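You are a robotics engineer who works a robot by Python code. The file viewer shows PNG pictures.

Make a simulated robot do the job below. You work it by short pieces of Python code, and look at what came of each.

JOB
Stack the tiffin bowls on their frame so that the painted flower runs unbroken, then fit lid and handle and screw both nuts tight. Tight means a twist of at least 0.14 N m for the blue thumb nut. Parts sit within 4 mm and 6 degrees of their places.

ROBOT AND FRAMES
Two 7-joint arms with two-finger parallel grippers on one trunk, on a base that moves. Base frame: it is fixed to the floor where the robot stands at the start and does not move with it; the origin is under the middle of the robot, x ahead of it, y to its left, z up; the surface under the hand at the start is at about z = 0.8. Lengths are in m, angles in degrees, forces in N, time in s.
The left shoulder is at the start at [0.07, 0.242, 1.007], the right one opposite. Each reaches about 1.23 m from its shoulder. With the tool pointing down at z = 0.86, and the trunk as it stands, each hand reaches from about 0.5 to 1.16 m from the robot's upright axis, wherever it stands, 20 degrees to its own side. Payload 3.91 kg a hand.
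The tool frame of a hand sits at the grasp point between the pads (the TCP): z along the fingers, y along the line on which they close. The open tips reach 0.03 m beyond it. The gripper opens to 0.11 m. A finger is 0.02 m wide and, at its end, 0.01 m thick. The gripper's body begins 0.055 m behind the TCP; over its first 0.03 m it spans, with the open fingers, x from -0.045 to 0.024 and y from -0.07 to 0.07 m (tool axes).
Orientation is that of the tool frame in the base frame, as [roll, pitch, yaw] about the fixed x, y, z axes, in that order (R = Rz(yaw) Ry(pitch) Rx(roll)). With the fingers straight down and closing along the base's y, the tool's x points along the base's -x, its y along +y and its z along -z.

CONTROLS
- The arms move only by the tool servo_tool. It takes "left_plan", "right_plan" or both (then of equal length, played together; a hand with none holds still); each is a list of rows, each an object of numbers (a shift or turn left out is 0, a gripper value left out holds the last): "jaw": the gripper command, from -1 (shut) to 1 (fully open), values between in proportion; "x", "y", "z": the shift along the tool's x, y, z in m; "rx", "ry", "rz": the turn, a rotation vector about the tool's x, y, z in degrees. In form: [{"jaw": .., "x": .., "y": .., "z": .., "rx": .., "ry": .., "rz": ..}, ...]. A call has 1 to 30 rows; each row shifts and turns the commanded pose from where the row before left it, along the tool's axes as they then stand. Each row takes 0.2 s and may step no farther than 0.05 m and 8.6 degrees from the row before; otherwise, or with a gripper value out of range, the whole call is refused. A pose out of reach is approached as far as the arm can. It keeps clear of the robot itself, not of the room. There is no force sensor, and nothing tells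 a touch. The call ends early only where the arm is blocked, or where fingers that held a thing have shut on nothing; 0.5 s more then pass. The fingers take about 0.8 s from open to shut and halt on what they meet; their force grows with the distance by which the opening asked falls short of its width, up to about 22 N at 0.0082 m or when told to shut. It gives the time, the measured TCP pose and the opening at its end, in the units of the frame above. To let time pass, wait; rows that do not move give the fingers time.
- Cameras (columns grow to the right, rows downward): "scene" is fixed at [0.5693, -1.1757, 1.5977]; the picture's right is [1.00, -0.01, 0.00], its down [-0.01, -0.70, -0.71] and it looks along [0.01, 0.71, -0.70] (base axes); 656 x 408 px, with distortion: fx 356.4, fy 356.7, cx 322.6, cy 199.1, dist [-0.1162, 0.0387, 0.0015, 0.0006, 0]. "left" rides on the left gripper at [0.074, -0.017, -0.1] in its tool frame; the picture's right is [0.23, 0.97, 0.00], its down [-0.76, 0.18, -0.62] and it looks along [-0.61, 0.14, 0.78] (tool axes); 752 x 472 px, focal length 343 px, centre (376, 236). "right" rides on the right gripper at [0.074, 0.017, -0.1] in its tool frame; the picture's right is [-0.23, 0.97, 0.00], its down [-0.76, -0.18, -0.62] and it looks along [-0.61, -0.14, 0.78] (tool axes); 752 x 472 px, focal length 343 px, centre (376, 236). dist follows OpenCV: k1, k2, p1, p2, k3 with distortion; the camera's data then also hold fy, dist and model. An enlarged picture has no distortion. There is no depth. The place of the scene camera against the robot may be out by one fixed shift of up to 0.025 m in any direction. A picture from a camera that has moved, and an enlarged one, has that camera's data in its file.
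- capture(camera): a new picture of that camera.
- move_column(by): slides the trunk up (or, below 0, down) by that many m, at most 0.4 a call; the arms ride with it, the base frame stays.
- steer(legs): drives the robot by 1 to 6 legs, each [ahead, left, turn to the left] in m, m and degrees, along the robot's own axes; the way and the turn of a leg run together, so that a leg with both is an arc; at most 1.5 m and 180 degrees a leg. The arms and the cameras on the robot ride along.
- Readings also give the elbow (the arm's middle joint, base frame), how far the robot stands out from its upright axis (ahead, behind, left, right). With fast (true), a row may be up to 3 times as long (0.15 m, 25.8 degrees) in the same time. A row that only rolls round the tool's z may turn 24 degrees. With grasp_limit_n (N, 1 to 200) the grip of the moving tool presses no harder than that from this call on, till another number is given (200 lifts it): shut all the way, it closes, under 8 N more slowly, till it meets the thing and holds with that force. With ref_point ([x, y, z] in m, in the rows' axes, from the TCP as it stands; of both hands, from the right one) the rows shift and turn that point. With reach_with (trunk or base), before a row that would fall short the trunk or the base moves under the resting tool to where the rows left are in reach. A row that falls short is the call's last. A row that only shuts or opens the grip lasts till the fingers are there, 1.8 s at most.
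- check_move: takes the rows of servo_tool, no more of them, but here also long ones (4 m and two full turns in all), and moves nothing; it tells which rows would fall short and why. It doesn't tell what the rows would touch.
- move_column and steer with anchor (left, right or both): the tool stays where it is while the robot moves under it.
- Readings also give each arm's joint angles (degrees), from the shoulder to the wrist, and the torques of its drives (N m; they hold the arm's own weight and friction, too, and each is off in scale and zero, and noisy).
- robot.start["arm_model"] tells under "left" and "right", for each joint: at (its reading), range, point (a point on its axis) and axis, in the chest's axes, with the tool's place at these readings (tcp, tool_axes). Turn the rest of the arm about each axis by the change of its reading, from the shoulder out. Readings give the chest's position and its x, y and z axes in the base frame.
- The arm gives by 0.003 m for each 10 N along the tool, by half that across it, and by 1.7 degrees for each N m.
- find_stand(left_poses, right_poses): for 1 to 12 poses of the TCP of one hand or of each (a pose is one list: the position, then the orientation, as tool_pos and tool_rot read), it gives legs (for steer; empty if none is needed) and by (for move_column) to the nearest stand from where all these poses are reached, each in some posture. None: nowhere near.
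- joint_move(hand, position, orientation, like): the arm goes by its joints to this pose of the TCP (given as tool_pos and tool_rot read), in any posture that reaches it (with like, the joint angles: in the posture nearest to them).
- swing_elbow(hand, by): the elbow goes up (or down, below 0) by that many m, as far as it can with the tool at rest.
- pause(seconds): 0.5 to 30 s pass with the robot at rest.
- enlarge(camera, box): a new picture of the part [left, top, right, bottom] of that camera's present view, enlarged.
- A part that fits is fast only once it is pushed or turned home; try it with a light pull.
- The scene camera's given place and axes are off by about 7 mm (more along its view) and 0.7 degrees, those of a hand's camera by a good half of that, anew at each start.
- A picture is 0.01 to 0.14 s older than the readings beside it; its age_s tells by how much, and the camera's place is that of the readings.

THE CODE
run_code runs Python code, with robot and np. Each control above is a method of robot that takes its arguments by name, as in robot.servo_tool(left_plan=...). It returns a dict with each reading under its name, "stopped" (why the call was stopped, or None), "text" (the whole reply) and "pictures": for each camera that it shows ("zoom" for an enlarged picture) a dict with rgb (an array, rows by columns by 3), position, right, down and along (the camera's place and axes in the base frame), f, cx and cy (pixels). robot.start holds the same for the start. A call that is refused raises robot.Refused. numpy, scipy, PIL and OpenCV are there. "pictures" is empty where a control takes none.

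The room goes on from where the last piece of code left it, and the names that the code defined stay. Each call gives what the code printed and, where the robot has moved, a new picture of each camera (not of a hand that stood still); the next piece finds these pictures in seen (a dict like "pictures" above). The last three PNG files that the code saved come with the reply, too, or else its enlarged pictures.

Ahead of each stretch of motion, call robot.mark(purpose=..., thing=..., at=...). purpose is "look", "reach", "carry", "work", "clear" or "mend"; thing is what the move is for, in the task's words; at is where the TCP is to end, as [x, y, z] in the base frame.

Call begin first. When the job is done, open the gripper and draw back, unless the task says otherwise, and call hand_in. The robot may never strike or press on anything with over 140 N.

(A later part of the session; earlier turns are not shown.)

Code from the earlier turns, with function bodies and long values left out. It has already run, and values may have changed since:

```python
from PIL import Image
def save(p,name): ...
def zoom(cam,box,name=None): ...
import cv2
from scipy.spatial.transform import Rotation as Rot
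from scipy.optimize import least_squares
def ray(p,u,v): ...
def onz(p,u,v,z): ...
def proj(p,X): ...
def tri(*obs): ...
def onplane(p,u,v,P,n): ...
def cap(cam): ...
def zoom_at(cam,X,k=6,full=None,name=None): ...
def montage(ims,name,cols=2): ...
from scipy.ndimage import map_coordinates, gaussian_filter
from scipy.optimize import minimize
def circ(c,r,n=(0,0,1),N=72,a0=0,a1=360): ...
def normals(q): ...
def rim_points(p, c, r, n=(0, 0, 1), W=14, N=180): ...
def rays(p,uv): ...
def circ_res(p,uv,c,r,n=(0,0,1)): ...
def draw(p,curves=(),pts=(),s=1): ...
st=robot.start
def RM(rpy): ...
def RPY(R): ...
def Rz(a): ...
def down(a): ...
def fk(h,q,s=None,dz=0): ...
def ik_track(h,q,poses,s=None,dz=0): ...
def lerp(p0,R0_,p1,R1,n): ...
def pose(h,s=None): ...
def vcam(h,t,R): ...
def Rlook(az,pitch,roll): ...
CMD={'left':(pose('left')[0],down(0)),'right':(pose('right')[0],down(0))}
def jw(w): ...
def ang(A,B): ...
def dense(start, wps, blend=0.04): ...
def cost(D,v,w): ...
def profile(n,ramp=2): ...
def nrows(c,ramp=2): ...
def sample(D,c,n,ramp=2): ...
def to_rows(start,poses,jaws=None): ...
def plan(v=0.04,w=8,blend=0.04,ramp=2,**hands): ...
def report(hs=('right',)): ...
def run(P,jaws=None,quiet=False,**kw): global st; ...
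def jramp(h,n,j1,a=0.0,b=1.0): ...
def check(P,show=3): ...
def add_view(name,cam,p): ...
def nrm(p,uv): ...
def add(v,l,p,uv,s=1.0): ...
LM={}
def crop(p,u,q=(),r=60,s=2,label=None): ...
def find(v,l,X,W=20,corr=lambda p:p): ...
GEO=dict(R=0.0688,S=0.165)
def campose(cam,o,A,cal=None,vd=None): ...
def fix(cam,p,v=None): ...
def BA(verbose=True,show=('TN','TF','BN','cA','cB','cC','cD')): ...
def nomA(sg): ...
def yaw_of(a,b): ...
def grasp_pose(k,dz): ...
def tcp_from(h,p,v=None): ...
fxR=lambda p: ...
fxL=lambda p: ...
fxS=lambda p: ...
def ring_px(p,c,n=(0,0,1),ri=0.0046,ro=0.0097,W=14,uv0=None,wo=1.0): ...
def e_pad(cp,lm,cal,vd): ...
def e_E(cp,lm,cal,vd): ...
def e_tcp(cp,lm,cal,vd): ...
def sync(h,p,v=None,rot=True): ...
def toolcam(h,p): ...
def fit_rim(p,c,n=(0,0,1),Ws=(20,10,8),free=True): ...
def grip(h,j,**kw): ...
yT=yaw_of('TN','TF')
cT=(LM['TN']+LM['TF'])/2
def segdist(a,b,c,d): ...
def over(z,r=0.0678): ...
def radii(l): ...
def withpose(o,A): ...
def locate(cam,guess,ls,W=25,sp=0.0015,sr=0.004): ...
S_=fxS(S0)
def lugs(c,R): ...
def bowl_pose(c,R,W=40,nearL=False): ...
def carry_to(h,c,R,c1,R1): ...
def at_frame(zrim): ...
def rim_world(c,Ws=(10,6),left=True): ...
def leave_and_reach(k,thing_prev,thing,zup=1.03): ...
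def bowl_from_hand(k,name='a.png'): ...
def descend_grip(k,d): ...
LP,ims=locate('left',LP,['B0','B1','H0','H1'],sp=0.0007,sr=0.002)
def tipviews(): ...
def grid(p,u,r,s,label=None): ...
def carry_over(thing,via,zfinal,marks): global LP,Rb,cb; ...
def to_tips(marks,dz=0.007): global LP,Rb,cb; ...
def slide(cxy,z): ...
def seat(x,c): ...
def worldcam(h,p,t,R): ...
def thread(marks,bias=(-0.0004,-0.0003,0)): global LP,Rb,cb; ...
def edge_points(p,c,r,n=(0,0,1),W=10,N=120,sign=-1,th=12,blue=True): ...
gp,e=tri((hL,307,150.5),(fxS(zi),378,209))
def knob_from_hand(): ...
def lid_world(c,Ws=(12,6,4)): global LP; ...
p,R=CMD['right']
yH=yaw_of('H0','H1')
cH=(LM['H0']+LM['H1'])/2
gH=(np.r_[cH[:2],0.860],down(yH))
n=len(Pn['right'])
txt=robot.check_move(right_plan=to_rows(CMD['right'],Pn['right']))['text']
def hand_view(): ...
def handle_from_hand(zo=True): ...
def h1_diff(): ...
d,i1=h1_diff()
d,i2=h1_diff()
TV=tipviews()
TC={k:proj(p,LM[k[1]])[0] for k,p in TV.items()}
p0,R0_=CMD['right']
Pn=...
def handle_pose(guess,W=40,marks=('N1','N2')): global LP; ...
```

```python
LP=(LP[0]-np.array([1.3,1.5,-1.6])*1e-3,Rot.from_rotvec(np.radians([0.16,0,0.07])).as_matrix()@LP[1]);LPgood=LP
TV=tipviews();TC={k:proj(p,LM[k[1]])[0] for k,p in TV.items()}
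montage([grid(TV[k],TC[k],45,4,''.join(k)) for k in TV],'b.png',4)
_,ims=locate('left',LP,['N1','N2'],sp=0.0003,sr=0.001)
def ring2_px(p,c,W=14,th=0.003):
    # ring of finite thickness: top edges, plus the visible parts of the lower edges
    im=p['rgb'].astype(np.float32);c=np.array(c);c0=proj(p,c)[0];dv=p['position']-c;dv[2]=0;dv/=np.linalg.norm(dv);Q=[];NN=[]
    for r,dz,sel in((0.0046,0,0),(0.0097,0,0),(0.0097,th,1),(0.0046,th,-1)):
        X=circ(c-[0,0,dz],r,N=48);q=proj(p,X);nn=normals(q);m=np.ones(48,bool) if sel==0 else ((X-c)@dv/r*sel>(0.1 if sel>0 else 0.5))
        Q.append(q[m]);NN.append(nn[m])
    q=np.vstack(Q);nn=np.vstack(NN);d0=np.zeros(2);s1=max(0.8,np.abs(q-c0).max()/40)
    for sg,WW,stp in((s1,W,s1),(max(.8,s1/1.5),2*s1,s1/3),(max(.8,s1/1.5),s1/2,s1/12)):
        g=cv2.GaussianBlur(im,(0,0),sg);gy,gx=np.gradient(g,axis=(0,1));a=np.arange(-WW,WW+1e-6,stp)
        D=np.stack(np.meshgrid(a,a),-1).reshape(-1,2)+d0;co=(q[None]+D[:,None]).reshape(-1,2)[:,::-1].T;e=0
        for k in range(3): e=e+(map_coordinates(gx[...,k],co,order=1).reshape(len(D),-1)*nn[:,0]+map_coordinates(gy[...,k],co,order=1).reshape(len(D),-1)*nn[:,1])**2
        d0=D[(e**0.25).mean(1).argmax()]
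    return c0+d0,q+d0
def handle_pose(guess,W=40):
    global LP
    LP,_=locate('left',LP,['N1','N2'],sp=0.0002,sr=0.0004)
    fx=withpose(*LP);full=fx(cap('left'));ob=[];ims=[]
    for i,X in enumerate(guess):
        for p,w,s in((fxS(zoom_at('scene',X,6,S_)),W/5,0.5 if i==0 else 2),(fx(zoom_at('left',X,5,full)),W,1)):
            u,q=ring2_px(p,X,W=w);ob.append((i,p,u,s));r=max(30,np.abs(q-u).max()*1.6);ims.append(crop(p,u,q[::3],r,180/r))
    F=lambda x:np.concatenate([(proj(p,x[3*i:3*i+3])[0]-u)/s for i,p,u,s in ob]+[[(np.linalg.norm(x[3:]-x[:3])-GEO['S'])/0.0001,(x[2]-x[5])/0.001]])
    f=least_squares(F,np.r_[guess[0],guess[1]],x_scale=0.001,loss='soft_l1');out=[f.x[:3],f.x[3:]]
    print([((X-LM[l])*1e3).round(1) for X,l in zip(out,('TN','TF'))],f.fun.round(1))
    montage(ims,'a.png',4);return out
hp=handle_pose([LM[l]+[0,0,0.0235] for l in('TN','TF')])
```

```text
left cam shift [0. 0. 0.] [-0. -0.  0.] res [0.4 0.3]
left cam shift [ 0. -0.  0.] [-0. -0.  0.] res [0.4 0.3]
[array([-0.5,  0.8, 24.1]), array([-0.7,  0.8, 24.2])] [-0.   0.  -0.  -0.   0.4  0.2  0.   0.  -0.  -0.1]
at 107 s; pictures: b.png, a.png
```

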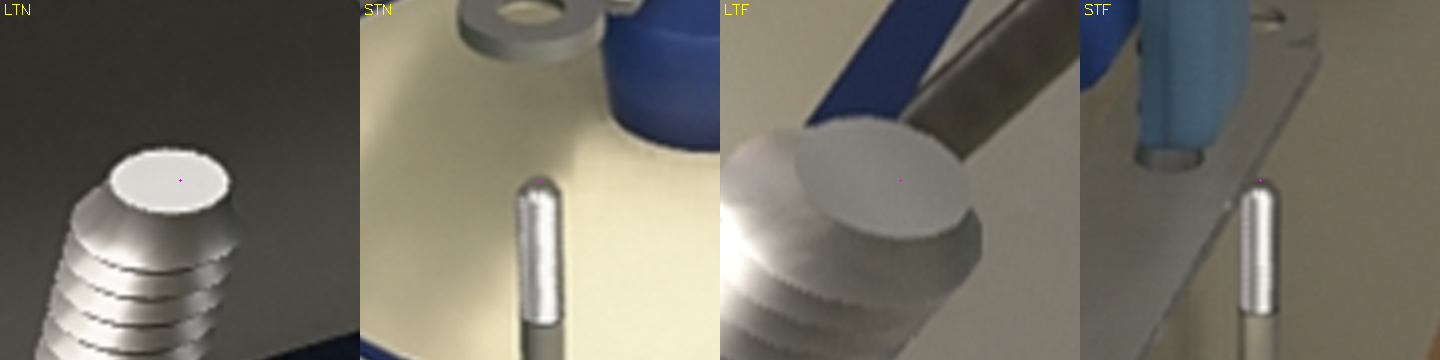

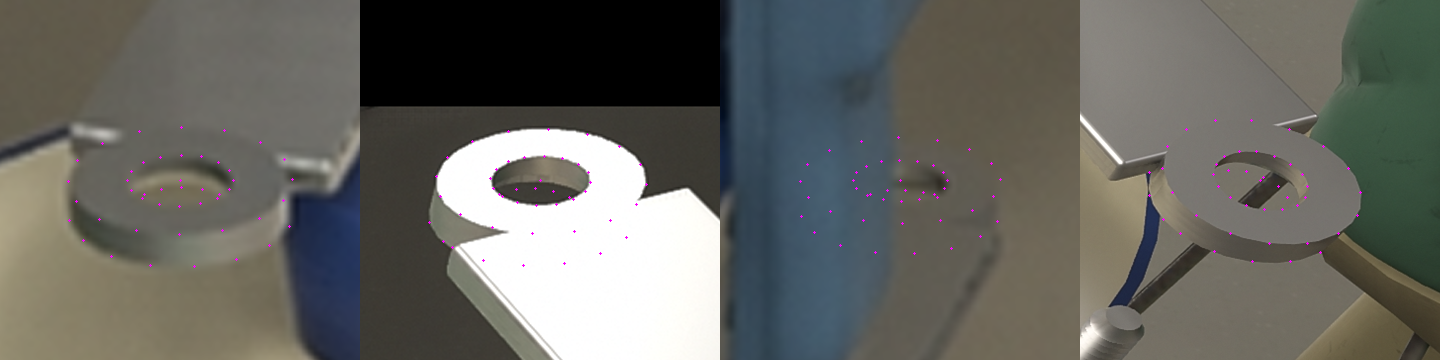

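```python
p,R=CMD['right'];run(plan(v=0.008,right=[(p+[0.0004,-0.0005,-0.018],R)]),quiet=True)
hp=handle_pose([LM[l]+[0,0,0.006] for l in('TN','TF')])
e=(hp[0]+hp[1])/2-cT
if max(np.linalg.norm((X-LM[l])[:2]) for X,l in zip(hp,('TN','TF')))<0.002:
    p,R=CMD['right'];d=np.r_[-0.6*e[:2],0];dz=-0.0110-e[2]
    run({'right':[(p+d+[0,0,dz*f],R) for f in(0.05,0.2,0.4,0.65,0.88,1.0)]})
    hp=handle_pose([LM[l]+[0,0,-0.0105] for l in('TN','TF')],W=30)
save(cap('left'),'b.png');save(zoom_at('scene',np.r_[cT[:2],1.06],6,S_),'c.png')
```

```text
left cam shift [-0. -0.  0.] [-0.  0. -0.] res [0.2 0.4]
[array([0.4, 0.1, 6.2]), array([-0. ,  0.2,  6.2])] [ 0.6  0.4  0.3 -0.1  0.   0.3 -0.  -0.1  0.   0.1]
right pos [ 0.5802 -0.098   1.1041] err mm [ 1.2 -0.4  1.3] rot err [ 0.03  0.1  -0.04] w 0.0141 
   q [-38.9, 141.6, 65.9, 118.6, 128.6, -82.3, -5.1] tau [46.79, 10.16, 16.58, -9.59, -0.21, 0.39, -0.35] elbow [0.3614, -0.5484, 1.3452]
t 109.9 stopped None chest [0.0097, -0.0011, 1.0054]
left cam shift [ 0.  0. -0.] [ 0. -0. -0.] res [0.4 0.4]
[array([ 0. , -0.1, -9.1]), array([-0.1, -0.1, -9.1])] [ 0.9  0.5  0.5 -0.2 -3.3 -0.7 -0.1 -0.   0.1 -0. ]
at 110 s; pictures: scene, right, a.png, b.png, c.png
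```

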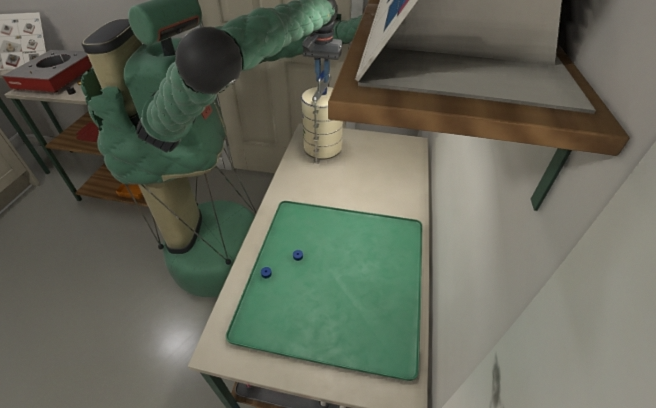

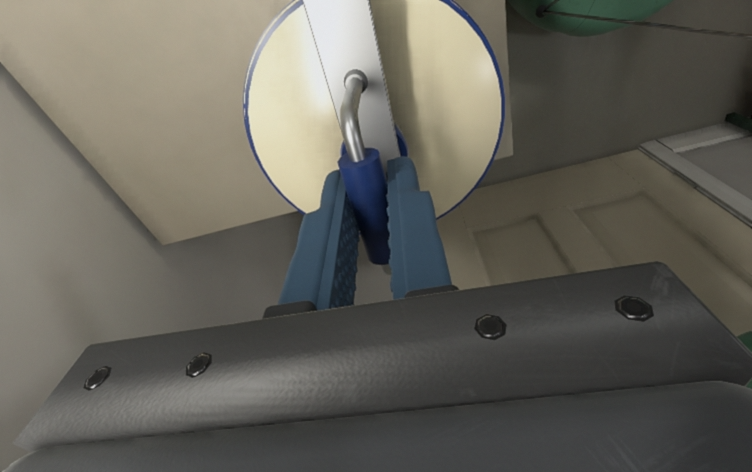

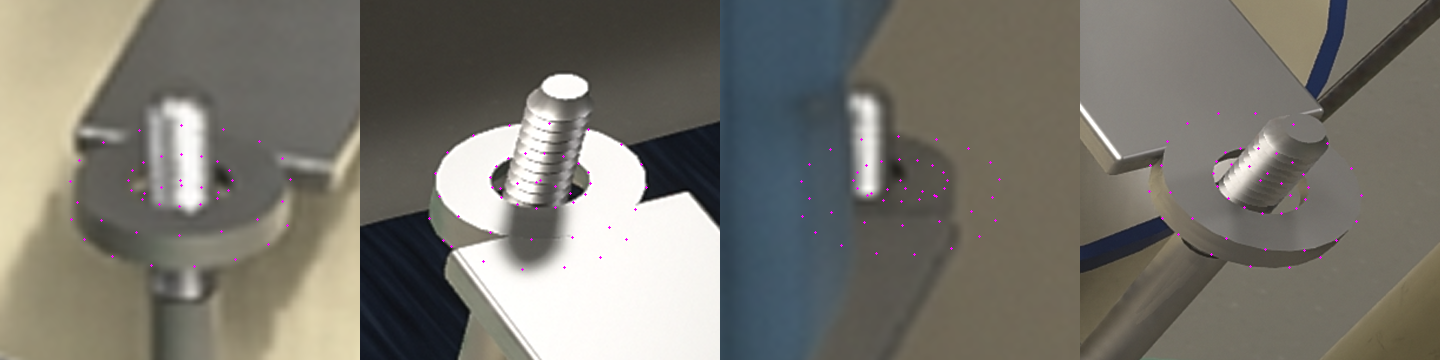

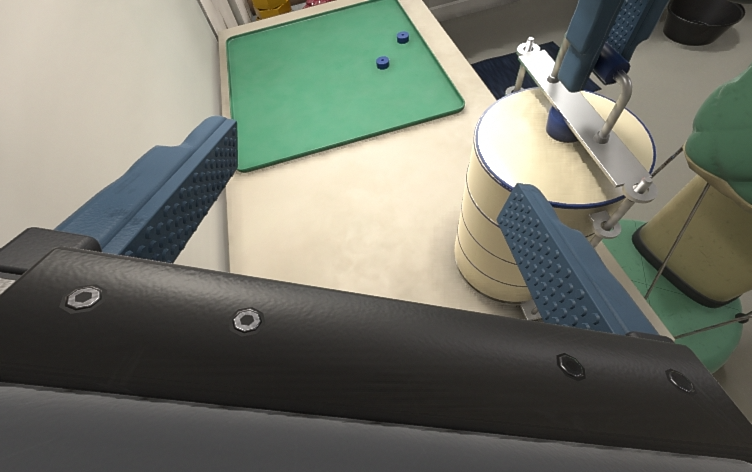

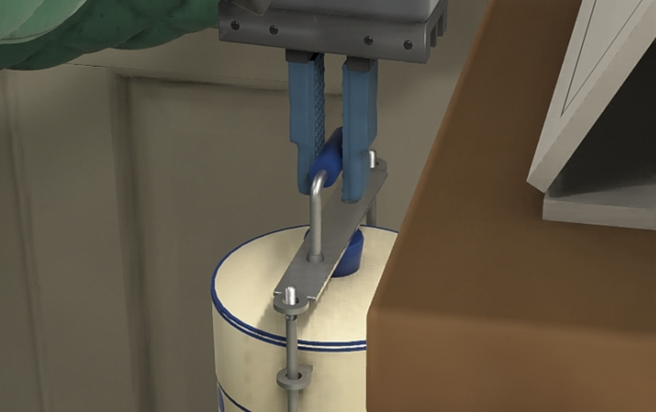

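```python
def poly(c,r,a0,n=(0,0,1),k=4):
    V=circ(c,r,n,N=12,a0=a0,a1=a0+360);V2=np.roll(V,-1,0)
    return np.vstack([[a+(b-a)*t for t in np.arange(k)/k] for a,b in zip(V,V2)])
def nut_angle(p,c):
    im=cv2.GaussianBlur(p['rgb'].astype(np.float32),(0,0),0.8);gy,gx=np.gradient(im,axis=(0,1));G=np.sqrt((gx**2+gy**2).sum(2))**0.5;best=[]
    for a in np.arange(0,30,1.0):
        for r in(0.0131,0.0133,0.0135,0.0137):
            q=proj(p,poly(c,r,a));best.append((max(map_coordinates(G,(q+[dx,dy])[:,::-1].T,order=1).mean() for dx in(-.6,0,.6) for dy in(-.6,0,.6)),a,r))
    return max(best)
zs=fxS(zoom_at('scene',(LM['N1']+LM['N2'])/2,8,S_));fx=withpose(*LP);zl=fx(zoom_at('left',(LM['N1']+LM['N2'])/2,8,fx(cap('left'))))
NA={}
for l in('N1','N2'):
    a=nut_angle(zs,LM[l]);print(l,a,nut_angle(zl,LM[l]));NA[l]=a[1]
# flats' normals lie at corner angle + 15; tool y lies at yaw + 90
def nut_yaw(l,near): return near+((NA[l]+15-near+15)%30-15)
gN=(np.r_[LM['N1'][:2],0.8362],down(nut_yaw('N1',150)));print(nut_yaw('N1',150))
p,R=CMD['right']
Pn=plan(v=0.04,w=7.5,blend=0.02,right=[(np.r_[p[:2],1.155],R),(np.array([0.54,-0.22,1.15]),down(88)),(gN[0]+[0,0,0.045],gN[1])]);n=len(Pn['right'])
txt=robot.check_move(right_plan=to_rows(CMD['right'],Pn['right']))['text'];print(n,txt,[q[0].round(3) for q in Pn['right'][:7]])
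assert txt.startswith('every')
robot.mark(purpose='clear',thing='handle',at=p.tolist())
grip('right',jw(0.044),quiet=True)
hp=handle_pose([LM[l]+[0,0,-0.010] for l in('TN','TF')],W=30)
robot.mark(purpose='reach',thing='first blue thumb nut',at=gN[0].tolist())
run(Pn)
def nut_from_hand(l):
    wc=hand_view();full=wc(cap('right'));z=wc(zoom_at('right',LM[l],4,full));u,q=ring_px(z,LM[l],ri=0.003,ro=0.0132,W=30);d=onz(z,*u,LM[l][2])-LM[l];print(l,'diff',(d*1e3).round(1))
    t,R=CMD['right'];tips=np.array([[x,sg*(st['right_width']/2+0.001),0.0304] for x in np.linspace(-.0098,.0098,5) for sg in(-1,1)])@R.T+t-d
    fx=withpose(*LP)
    montage([draw(z,[poly(LM[l]+d,0.0135,NA[l])],q[:48]),draw(fxS(zoom_at('scene',(LM[l]+t)/2,8,S_)),[tips,[LM[l]]]),draw(fx(zoom_at('left',(LM[l]+t)/2,8,fx(cap('left')))),[tips,[LM[l]]])],'b.png');return d
dN=nut_from_hand('N1')
r=robot.capture(camera='scene');print(r.keys())
```

```text
N1 (np.float32(4.4535894), np.float64(5.0), 0.0137) (np.float32(4.5572515), np.float64(6.0), 0.0137)
N2 (np.float32(4.2417283), np.float64(18.0), 0.0137) (np.float32(4.5173287), np.float64(20.0), 0.0137)
140.0
18 every row is in reach [array([ 0.579, -0.098,  1.116]), array([ 0.579, -0.098,  1.142]), array([ 0.568, -0.131,  1.154]), array([ 0.557, -0.168,  1.152]), array([ 0.545, -0.206,  1.15 ]), array([ 0.538, -0.241,  1.135]), array([ 0.536, -0.273,  1.112])]
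left cam shift [ 0.  0. -0.] [ 0. -0.  0.] res [0.4 0.3]
[array([-0.1, -0.3, -9.8]), array([-0.3, -0.3, -9.8])] [ 0.   0.1  0.  -0.   3.7  1.7  0.1 -0.1 -0.   0. ]
right pos [ 0.5084 -0.591   0.8805] err mm [-1.5  0.1 -0.7] rot err [-0.08  0.06 -0.2 ] w 0.0441 
   q [-46.8, 82.4, 59.0, 123.9, 92.0, -102.6, -111.9] tau [19.51, 26.52, 19.97, 0.67, -0.25, 0.31, -0.22] elbow [0.0546, -0.7822, 0.9633]
t 115.5 stopped None chest [0.0081, -0.0036, 1.0063]
N1 diff [1.2 0.8 0. ]
dict_keys(['stopped', 'text', 'taken', 'pictures'])
at 116 s; pictures: scene, right, a.png, b.png
```

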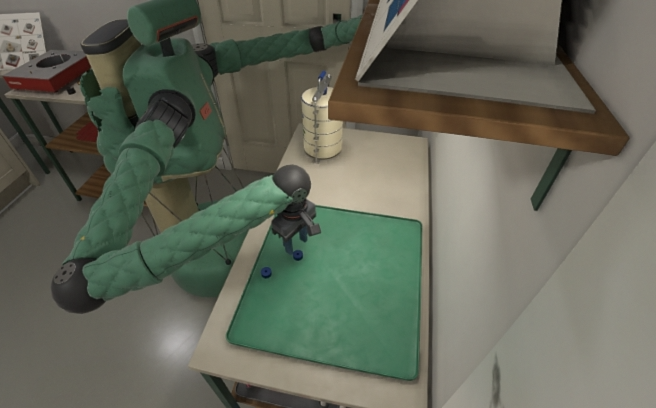

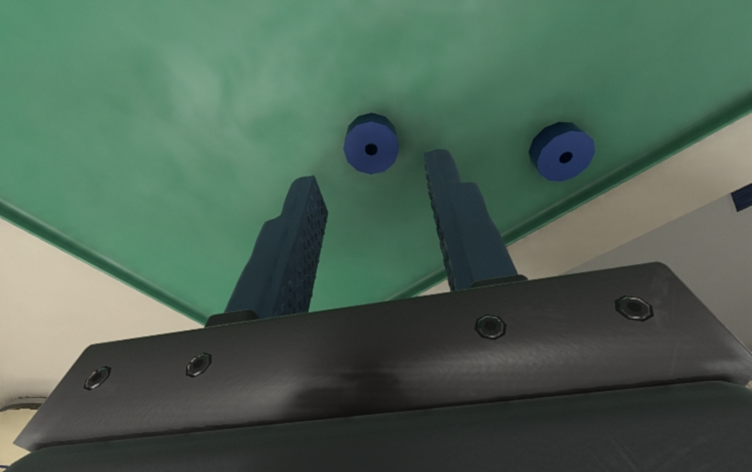

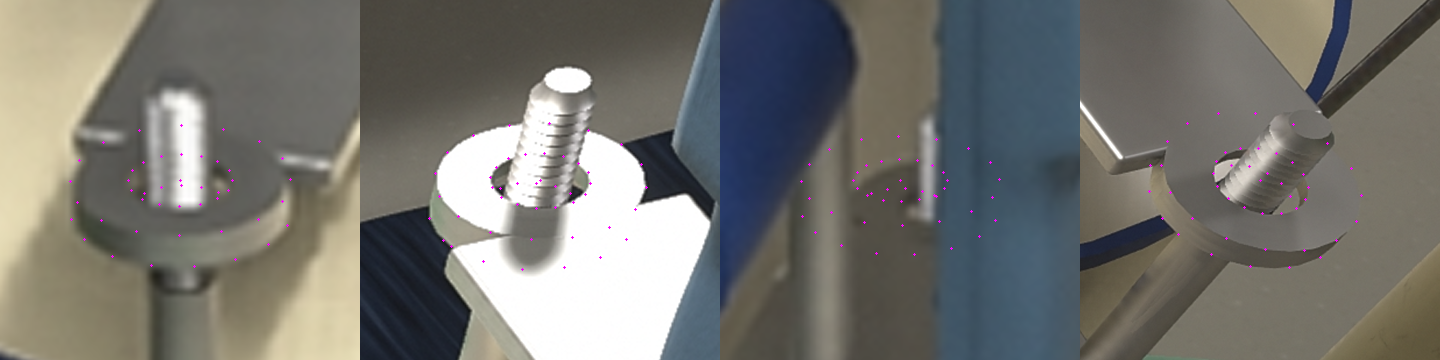

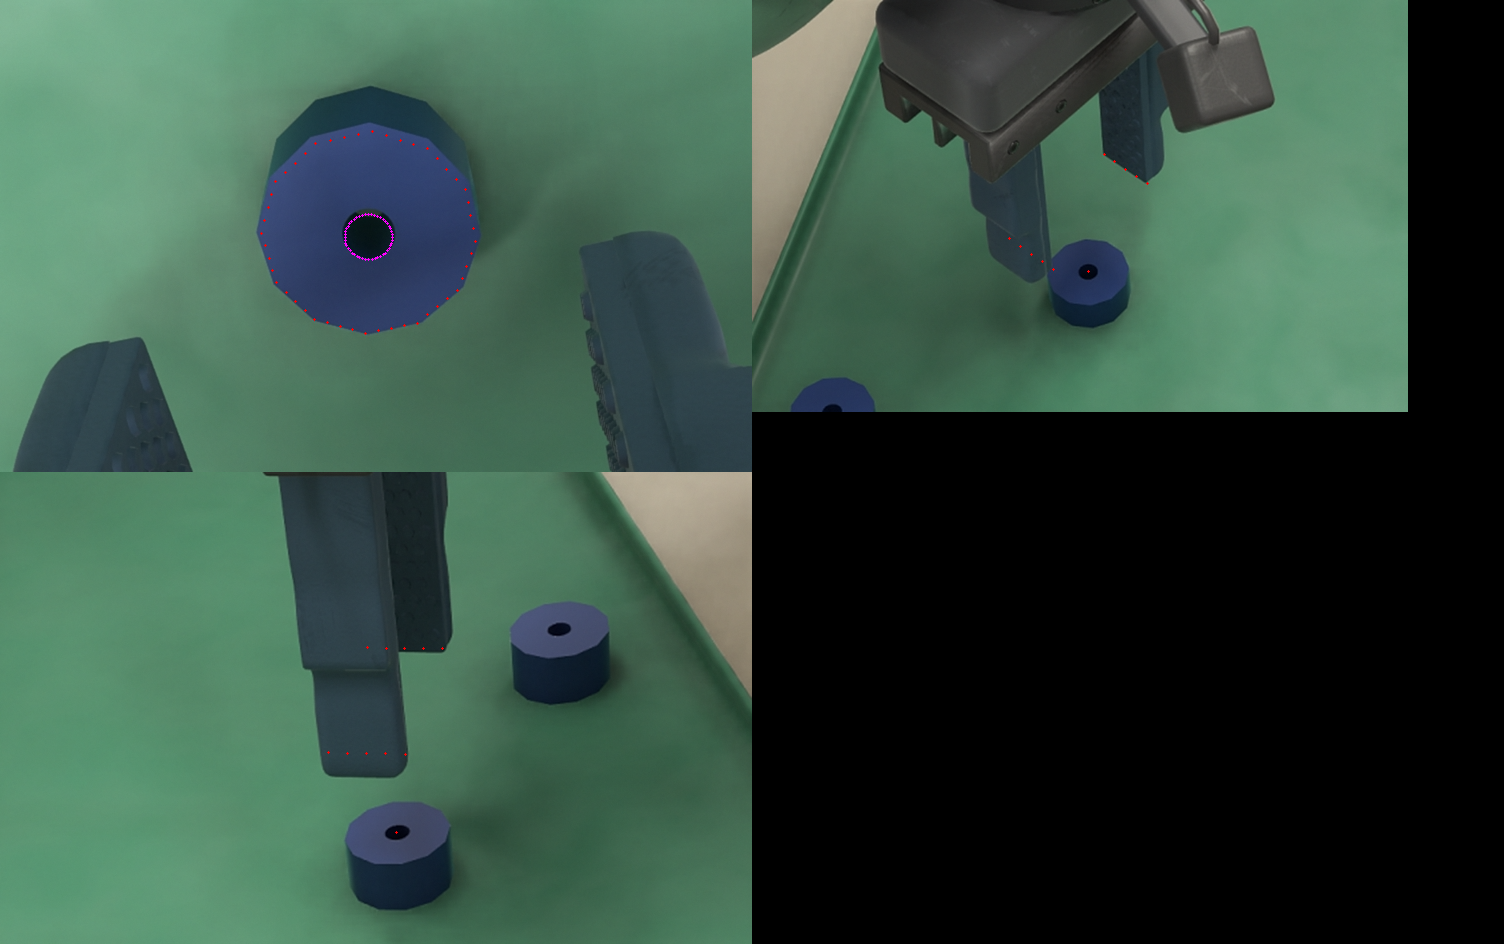

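```python
RN=0.0142
def radii(l):
    return dict(ri=0.0035,ro=0.0139) if l[0]=='N' else dict(ri=0.0019,ro=0.00191) if l[0]=='T' else dict(ri=0.0046,ro=0.0097)
def fit_nut(p,c,a0,sg=(5,2.5,1.2),free_z=True,n=(0,0,1)):
    # top face: 12 straight edges and the bore
    x=np.r_[c,a0];im=p['rgb'].astype(np.float32)
    def model(x):
        V=circ(x[:3],RN,n,N=12,a0=x[3],a1=x[3]+360);q=proj(p,V);q2=np.roll(q,-1,0);t=q2-q;t/=np.linalg.norm(t,axis=1)[:,None]
        s=np.linspace(.12,.88,6);Q=(q[:,None]+(q2-q)[:,None]*s[None,:,None]).reshape(-1,2);N=np.repeat(np.c_[t[:,1],-t[:,0]],6,0)
        h=proj(p,circ(x[:3],0.0035,n,N=30));return np.vstack([Q,h]),np.vstack([N,normals(h)])
    for s in sg:
        g=cv2.GaussianBlur(im,(0,0),s);gy,gx=np.gradient(g,axis=(0,1));sc=np.array([1e-3,1e-3,1e-3 if free_z else 0,5.])
        def F(y):
            q,nn=model(x+y*sc);co=q[:,::-1].T
            return -np.mean(sum((map_coordinates(gx[...,k],co,order=1)*nn[:,0]+map_coordinates(gy[...,k],co,order=1)*nn[:,1])**2 for k in range(3))**0.25)
        r=minimize(F,np.zeros(4),method='Nelder-Mead',options=dict(initial_simplex=np.vstack([np.zeros(4),np.eye(4)*s/6]),xatol=.005,fatol=1e-5,maxfev=800));x=x+r.x*sc
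    return x,model(x)[0]
def nut_in_hand(z0=0.020,free_z=True,W=40):
    pt=toolcam('right',cap('right'));z=toolcam('right',zoom_at('right',[0,0,z0],4.5,pt))
    u,_=ring_px(z,np.array([0,0,z0]),ri=0.0035,ro=0.0139,W=W);c=onz(z,*u,z0)
    x,q=fit_nut(z,c,15,free_z=free_z);print('nut in hand mm',(x[:3]*1e3).round(2),'angle',round(x[3],1));return x,draw(z,[],q)
CMD['right']=(CMD['right'][0]-dN*0.7,CMD['right'][1])
Pn=plan(v=0.018,ramp=3,right=[gN]);run(Pn,{'right':jramp('right',len(Pn['right']),jw(0.04),0,0.01)},quiet=True)
xn,i1=nut_in_hand()
assert np.linalg.norm(xn[:2])<0.003
grip('right',-1)
xn,i2=nut_in_hand();fx=withpose(*LP)
montage([i1,i2,zoom_at('left',LM['N1'],8,fx(cap('left')))],'a.png')
```

```text
nut in hand mm [-0.66  1.56 21.13] angle 13.5
right pos [ 0.5115 -0.5898  0.8357] err mm [ 1.6  1.3 -0.5] rot err [ 0.12  0.29 -0.2 ] w 0.0263 
   q [-48.2, 81.7, 55.1, 124.0, 89.0, -98.4, -112.4] tau [19.33, 26.51, 20.4, 0.47, -0.33, 0.28, -0.42] elbow [0.0484, -0.7805, 0.9602]
t 117.7 stopped None chest [0.0081, -0.0036, 1.0063]
nut in hand mm [-0.83 -0.26 20.42] angle 13.7
at 118 s; pictures: scene, right, a.png
```

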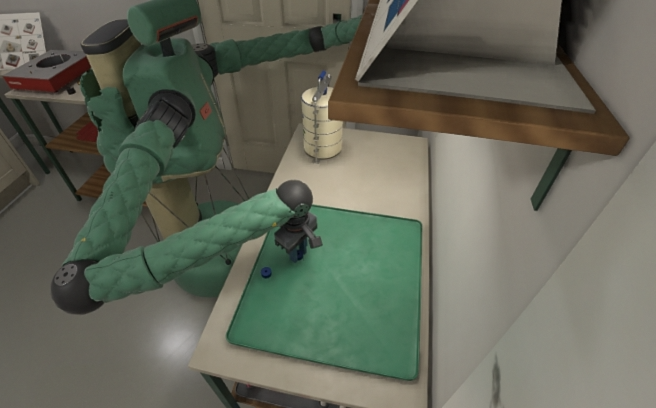

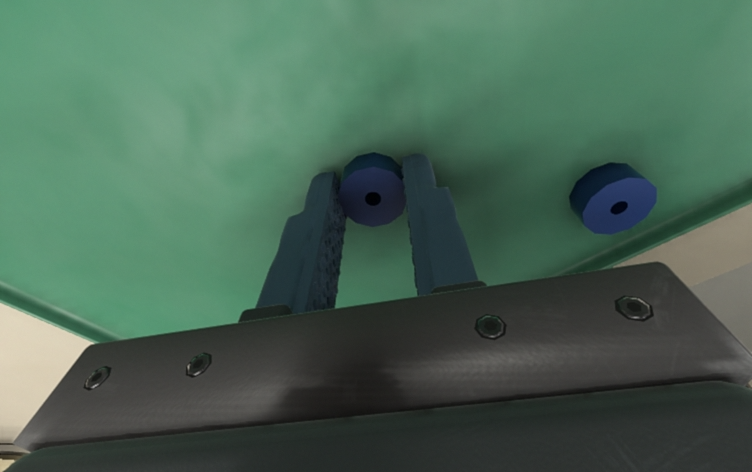

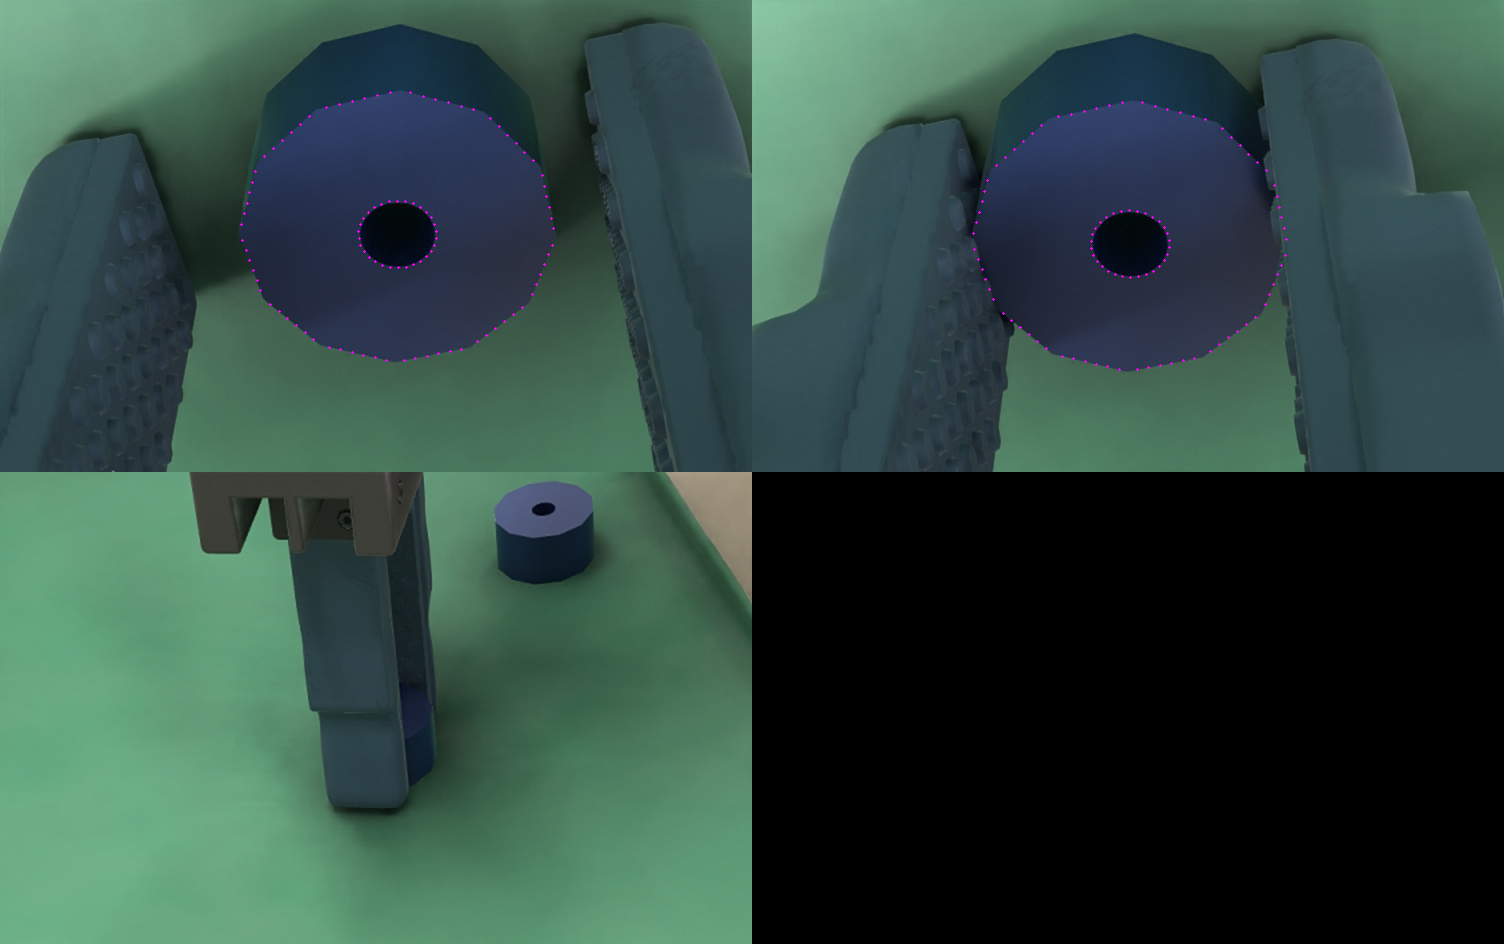

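```python
def nut_pose(X,yaw,xn):   # X: centre of the nut's top face
    R=down(yaw);return (np.array(X)-R@xn[:3],R)
HN=0.013;YN=232
p0,R0_=CMD['right']
def mk(YN): return plan(v=0.04,w=7.5,blend=0.05,right=[(np.r_[p0[:2],0.90],R0_),(np.array([0.535,-0.28,1.125]),down(YN-18)),nut_pose(LM['TN']+[0,0,HN+0.02],YN,xn)])
Pn=mk(YN);q=ik_track('right',st['right_joint angles'],mk(215)['right'])[-1];print(q)
YN=float(215+(q[6]+161));Pn=mk(YN);print(YN)
txt=robot.check_move(right_plan=to_rows(CMD['right'],Pn['right']))['text'];print(len(Pn['right']),txt)
assert txt.startswith('every')
robot.mark(purpose='carry',thing='first blue thumb nut',at=nut_pose(LM['TN']+[0,0,HN],YN,xn)[0].tolist())
run(Pn)
xn2,i0=nut_in_hand()
def nut_world(l,marks,xn,W=24,name='a.png'):
    global LP
    t,R=CMD['right'];X=t+R@xn[:3]
    if marks: LP,_=locate('left',LP,marks,sp=0.0002,sr=0.0004)
    fx=withpose(*LP);zs=fxS(zoom_at('scene',X,10,S_));zl=fx(zoom_at('left',X-[0,0,0.008],4,fx(cap('left'))))
    yaw=np.degrees(np.arctan2(-R[1,0],-R[0,0]));a0=yaw-xn[3];ims=[];ob=[]
    for p,w in((zs,W/2.5),(zl,W)):
        u,_=ring_px(p,X,ri=0.0035,ro=0.0139,W=w);x,q=fit_nut(p,onz(p,*u,X[2]),a0,sg=(1.5,1.0),free_z=False);ob.append((p,*proj(p,x[:3])[0]))
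    Xm,e=tri(*ob);print('nut top - tip mm',((Xm-LM[l])*1e3).round(1),e,'commanded',((X-LM[l])*1e3).round(1))
    ims=[draw(p,[poly(Xm,RN,a0,k=2),poly(Xm-[0,0,HN],RN,a0,k=1),[LM[l]]]) for p in(zs,zl)]
    montage(ims,name);return Xm
Xm=nut_world('TN',['N2'],xn)
wc=hand_view();z=wc(zoom_at('right',LM['TN'],3,wc(cap('right'))));Image.fromarray(draw(z,[circ(LM['TN'],0.002,N=16),circ(hp[0],0.0097,N=36)])).save('b.png')
```

```text
[ -45.1044  130.6511   74.0287  121.5005  124.0371  -91.8171 -146.4194]
229.5805819286132
16 every row is in reach
right pos [ 0.5605 -0.1746  1.117 ] err mm [3.8 1.8 2.3] rot err [ 0.35  0.1  -0.08] w 0.0263 
   q [-45.5, 130.4, 75.8, 121.9, 124.3, -92.6, -159.8] tau [45.8, 13.37, 17.9, -8.82, -0.14, 0.36, -0.26] elbow [0.3457, -0.6319, 1.2658]
t 121.4 stopped None chest [0.0102, 0.0005, 1.0067]
nut in hand mm [-0.92 -0.25 20.51] angle 14.6
left cam shift [-0.  0.  0.] [-0.  0. -0.] res [0.1]
nut top - tip mm [ 4.3  5.  33.2] [0.0012, 0.0012] commanded [ 0.  0. 33.]
at 121 s; pictures: scene, right, a.png, b.png
```

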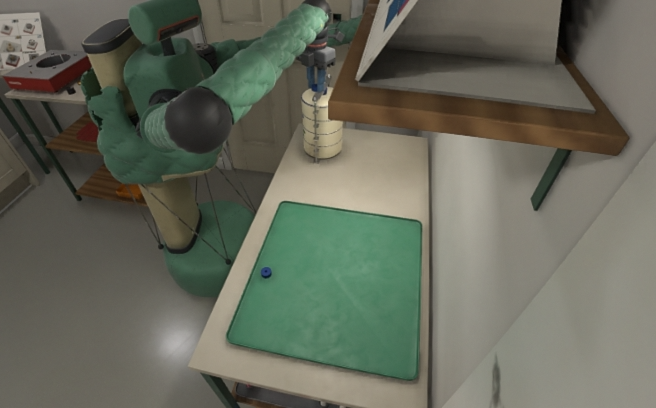

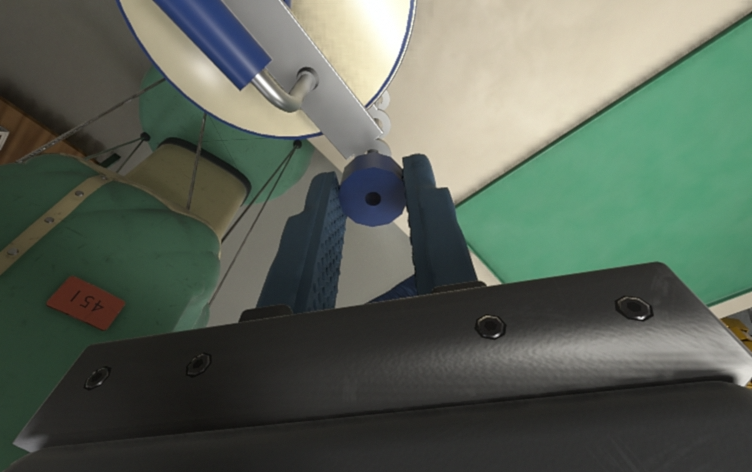

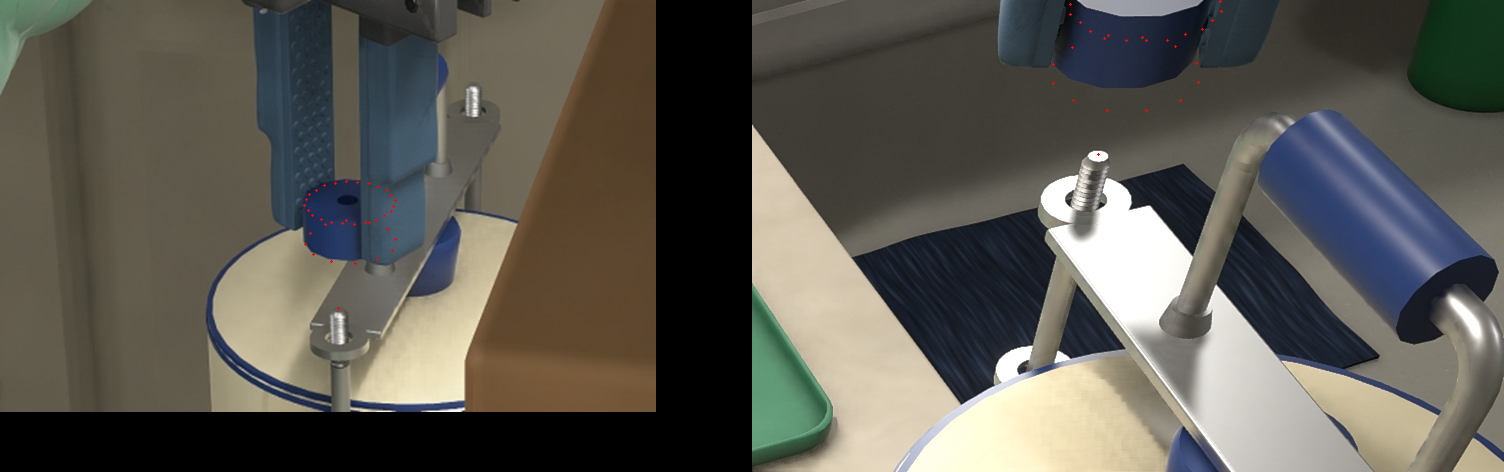

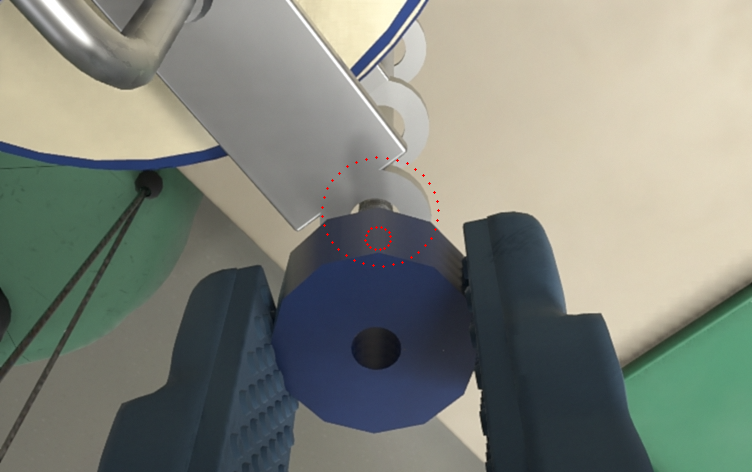

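```python
def nut_edges(p,c,a0):
    Q=[];N=[];dv=p['position']-c;dv[2]=0;dv/=np.linalg.norm(dv);s=np.linspace(.15,.85,5)
    for dz in(0,HN):
        V=circ(c-[0,0,dz],RN,N=12,a0=a0,a1=a0+360);q=proj(p,V);q2=np.roll(q,-1,0);t=q2-q;t/=np.linalg.norm(t,axis=1)[:,None]
        m=np.ones(12,bool) if dz==0 else ((V+np.roll(V,-1,0))/2-c)@dv>0.001
        Q.append((q[m,None]+(q2-q)[m,None]*s[None,:,None]).reshape(-1,2));N.append(np.repeat(np.c_[t[m,1],-t[m,0]],5,0))
    h=proj(p,circ(c,0.0035,N=20));return np.vstack(Q+[h]),np.vstack(N+[normals(h)])
def shift_fit(p,q,nn,W):
    im=p['rgb'].astype(np.float32);d0=np.zeros(2);s1=max(0.8,np.ptp(q[:,0])/70)
    for sg,WW,stp in((s1,W,s1),(max(.8,s1/1.5),2*s1,s1/3),(max(.8,s1/1.5),s1/2,s1/12)):
        g=cv2.GaussianBlur(im,(0,0),sg);gy,gx=np.gradient(g,axis=(0,1));a=np.arange(-WW,WW+1e-6,stp)
        D=np.stack(np.meshgrid(a,a),-1).reshape(-1,2)+d0;co=(q[None]+D[:,None]).reshape(-1,2)[:,::-1].T;e=0
        for k in range(3): e=e+(map_coordinates(gx[...,k],co,order=1).reshape(len(D),-1)*nn[:,0]+map_coordinates(gy[...,k],co,order=1).reshape(len(D),-1)*nn[:,1])**2
        sc=(e**0.25).mean(1);d0=D[sc.argmax()]
    return d0,sc.max()
def yaw_tool(R): return float(np.degrees(np.arctan2(-R[1,0],-R[0,0])))
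def nut_world(l,marks,xn,W=36,name='a.png',X=None,a0=None):
    global LP
    t,R=CMD['right'];Xc=t+R@xn[:3];X=Xc if X is None else np.array(X)
    if marks: LP,_=locate('left',LP,marks,sp=0.0002,sr=0.0004)
    fx=withpose(*LP);zs=fxS(zoom_at('scene',X,10,S_));zl=fx(zoom_at('left',X-[0,0,0.008],4,fx(cap('left'))))
    a0=yaw_tool(R)-xn[3] if a0 is None else a0;ob=[]
    for p,w in((zs,W/2),(zl,W)):
        d,_=shift_fit(p,*nut_edges(p,X,a0),w);ob.append((p,*(proj(p,X)[0]+d)))
    Xm,e=tri(*ob);print('nut top - tip mm',((Xm-LM[l])*1e3).round(1),e,'commanded',((Xc-LM[l])*1e3).round(1))
    montage([draw(p,[[LM[l]]],nut_edges(p,Xm,a0)[0][::2]) for p in(zs,zl)],name);return Xm
Xm=nut_world('TN',['N2'],xn)
```

```text
left cam shift [-0.  0.  0.] [-0.  0. -0.] res [0.1]
nut top - tip mm [ 3.6  1.7 35.8] [0.0, 0.0] commanded [ 0.  0. 33.]
at 121 s; pictures: a.png
```

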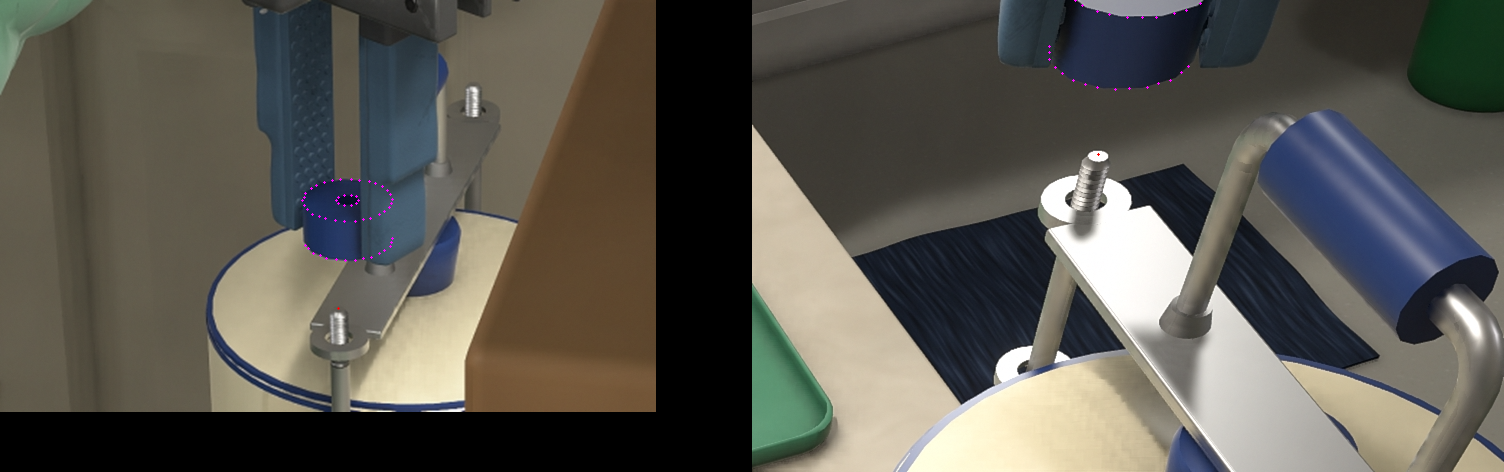

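```python
def nudge(d,v=0.008,ramp=2,quiet=True):
    p,R=CMD['right'];return run(plan(v=v,ramp=ramp,right=[(p+np.array(d),R)]),quiet=quiet)
e=Xm-LM['TN'];nudge([-0.65*e[0],-0.65*e[1],HN+0.004-e[2]],v=0.006)
Xm=nut_world('TN',['N2'],xn,X=LM['TN']+[0,0,HN+0.004]);report()
```

```text
left cam shift [ 0. -0. -0.] [ 0.   -0.01  0.01] res [0.3]
nut top - tip mm [-1.   0.3 17.5] [0.0001, 0.0001] commanded [-2.3 -1.1 14.2]
right pos [ 0.5568 -0.1766  1.0981] err mm [2.4 0.9 2.2] rot err [ 0.28  0.02 -0.08] w 0.0263 
   q [-46.0, 129.8, 74.9, 123.7, 123.2, -91.2, -159.2] tau [43.94, 12.54, 17.56, -8.58, -0.31, 0.41, -0.28] elbow [0.3461, -0.6357, 1.2574]
t 122.9 stopped None chest [0.0101, 0.0004, 1.0067]
at 123 s; pictures: scene, right, a.png
```

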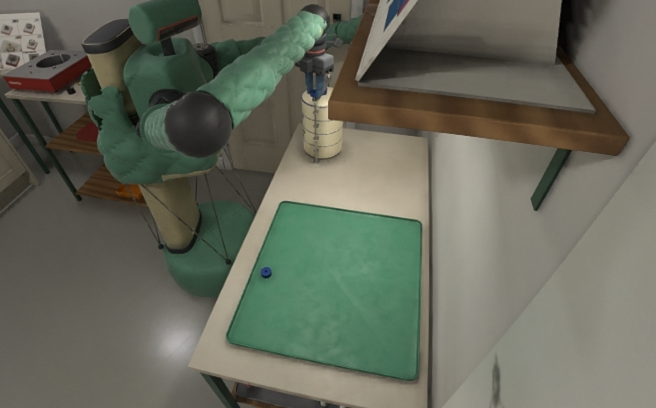

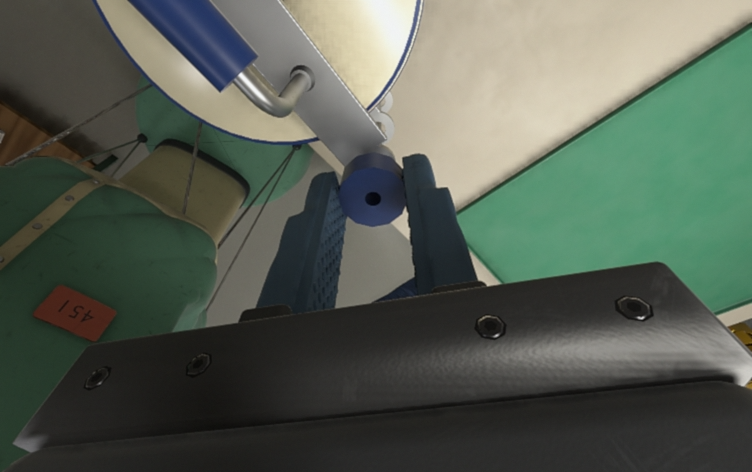

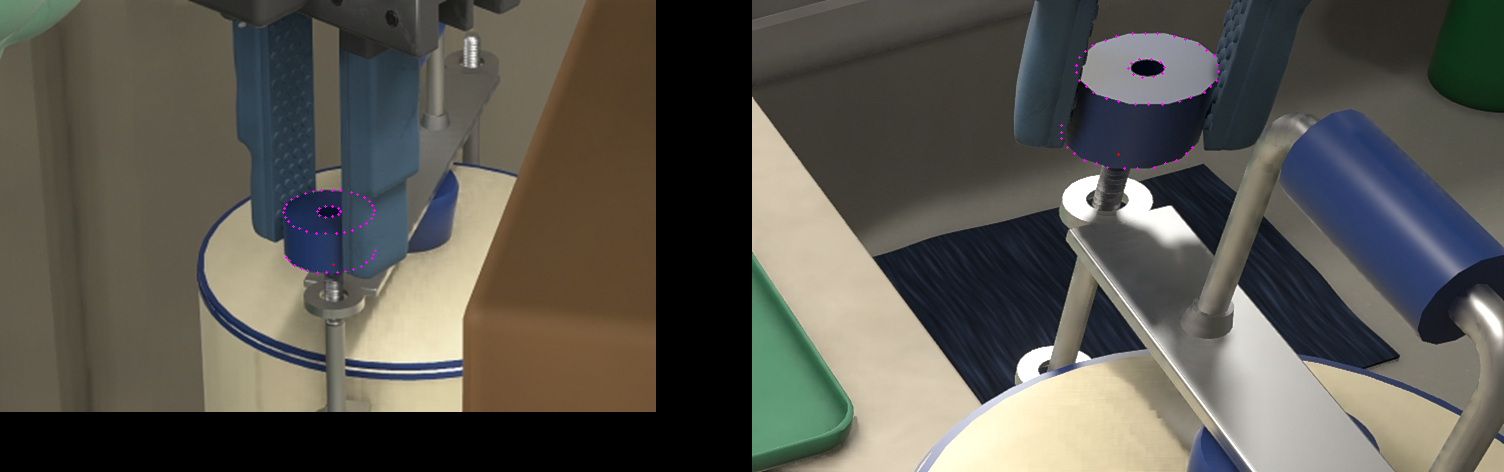

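```python
p,R=CMD['right'];d=np.array([0.0005,-0.0002,0])
run({'right':[(p+d+[0,0,-0.008*f],R) for f in(0.15,0.4,0.65,0.85,1.0)]})
Xm=nut_world('TN',['N2'],xn,X=LM['TN']+[0,0,HN-0.002]);_,im=nut_in_hand()
```

```text
right pos [ 0.5556 -0.1771  1.0884] err mm [0.7 0.6 0.5] rot err [ 0.06  0.08 -0.08] w 0.0263 
   q [-46.4, 129.8, 74.3, 124.1, 122.4, -90.6, -159.1] tau [45.48, 12.9, 17.87, -9.27, -0.38, 0.79, -0.21] elbow [0.3472, -0.6345, 1.2602]
t 124.2 stopped None chest [0.0099, 0.0003, 1.0067]
left cam shift [-0.  0. -0.] [ 0. -0. -0.] res [0.1]
nut top - tip mm [ 0.4 -0.3  8.1] [0.0003, 0.0003] commanded [-1.8 -1.3  6.2]
nut in hand mm [-0.91 -0.25 20.49] angle 14.6
at 124 s; pictures: scene, right, a.png
```

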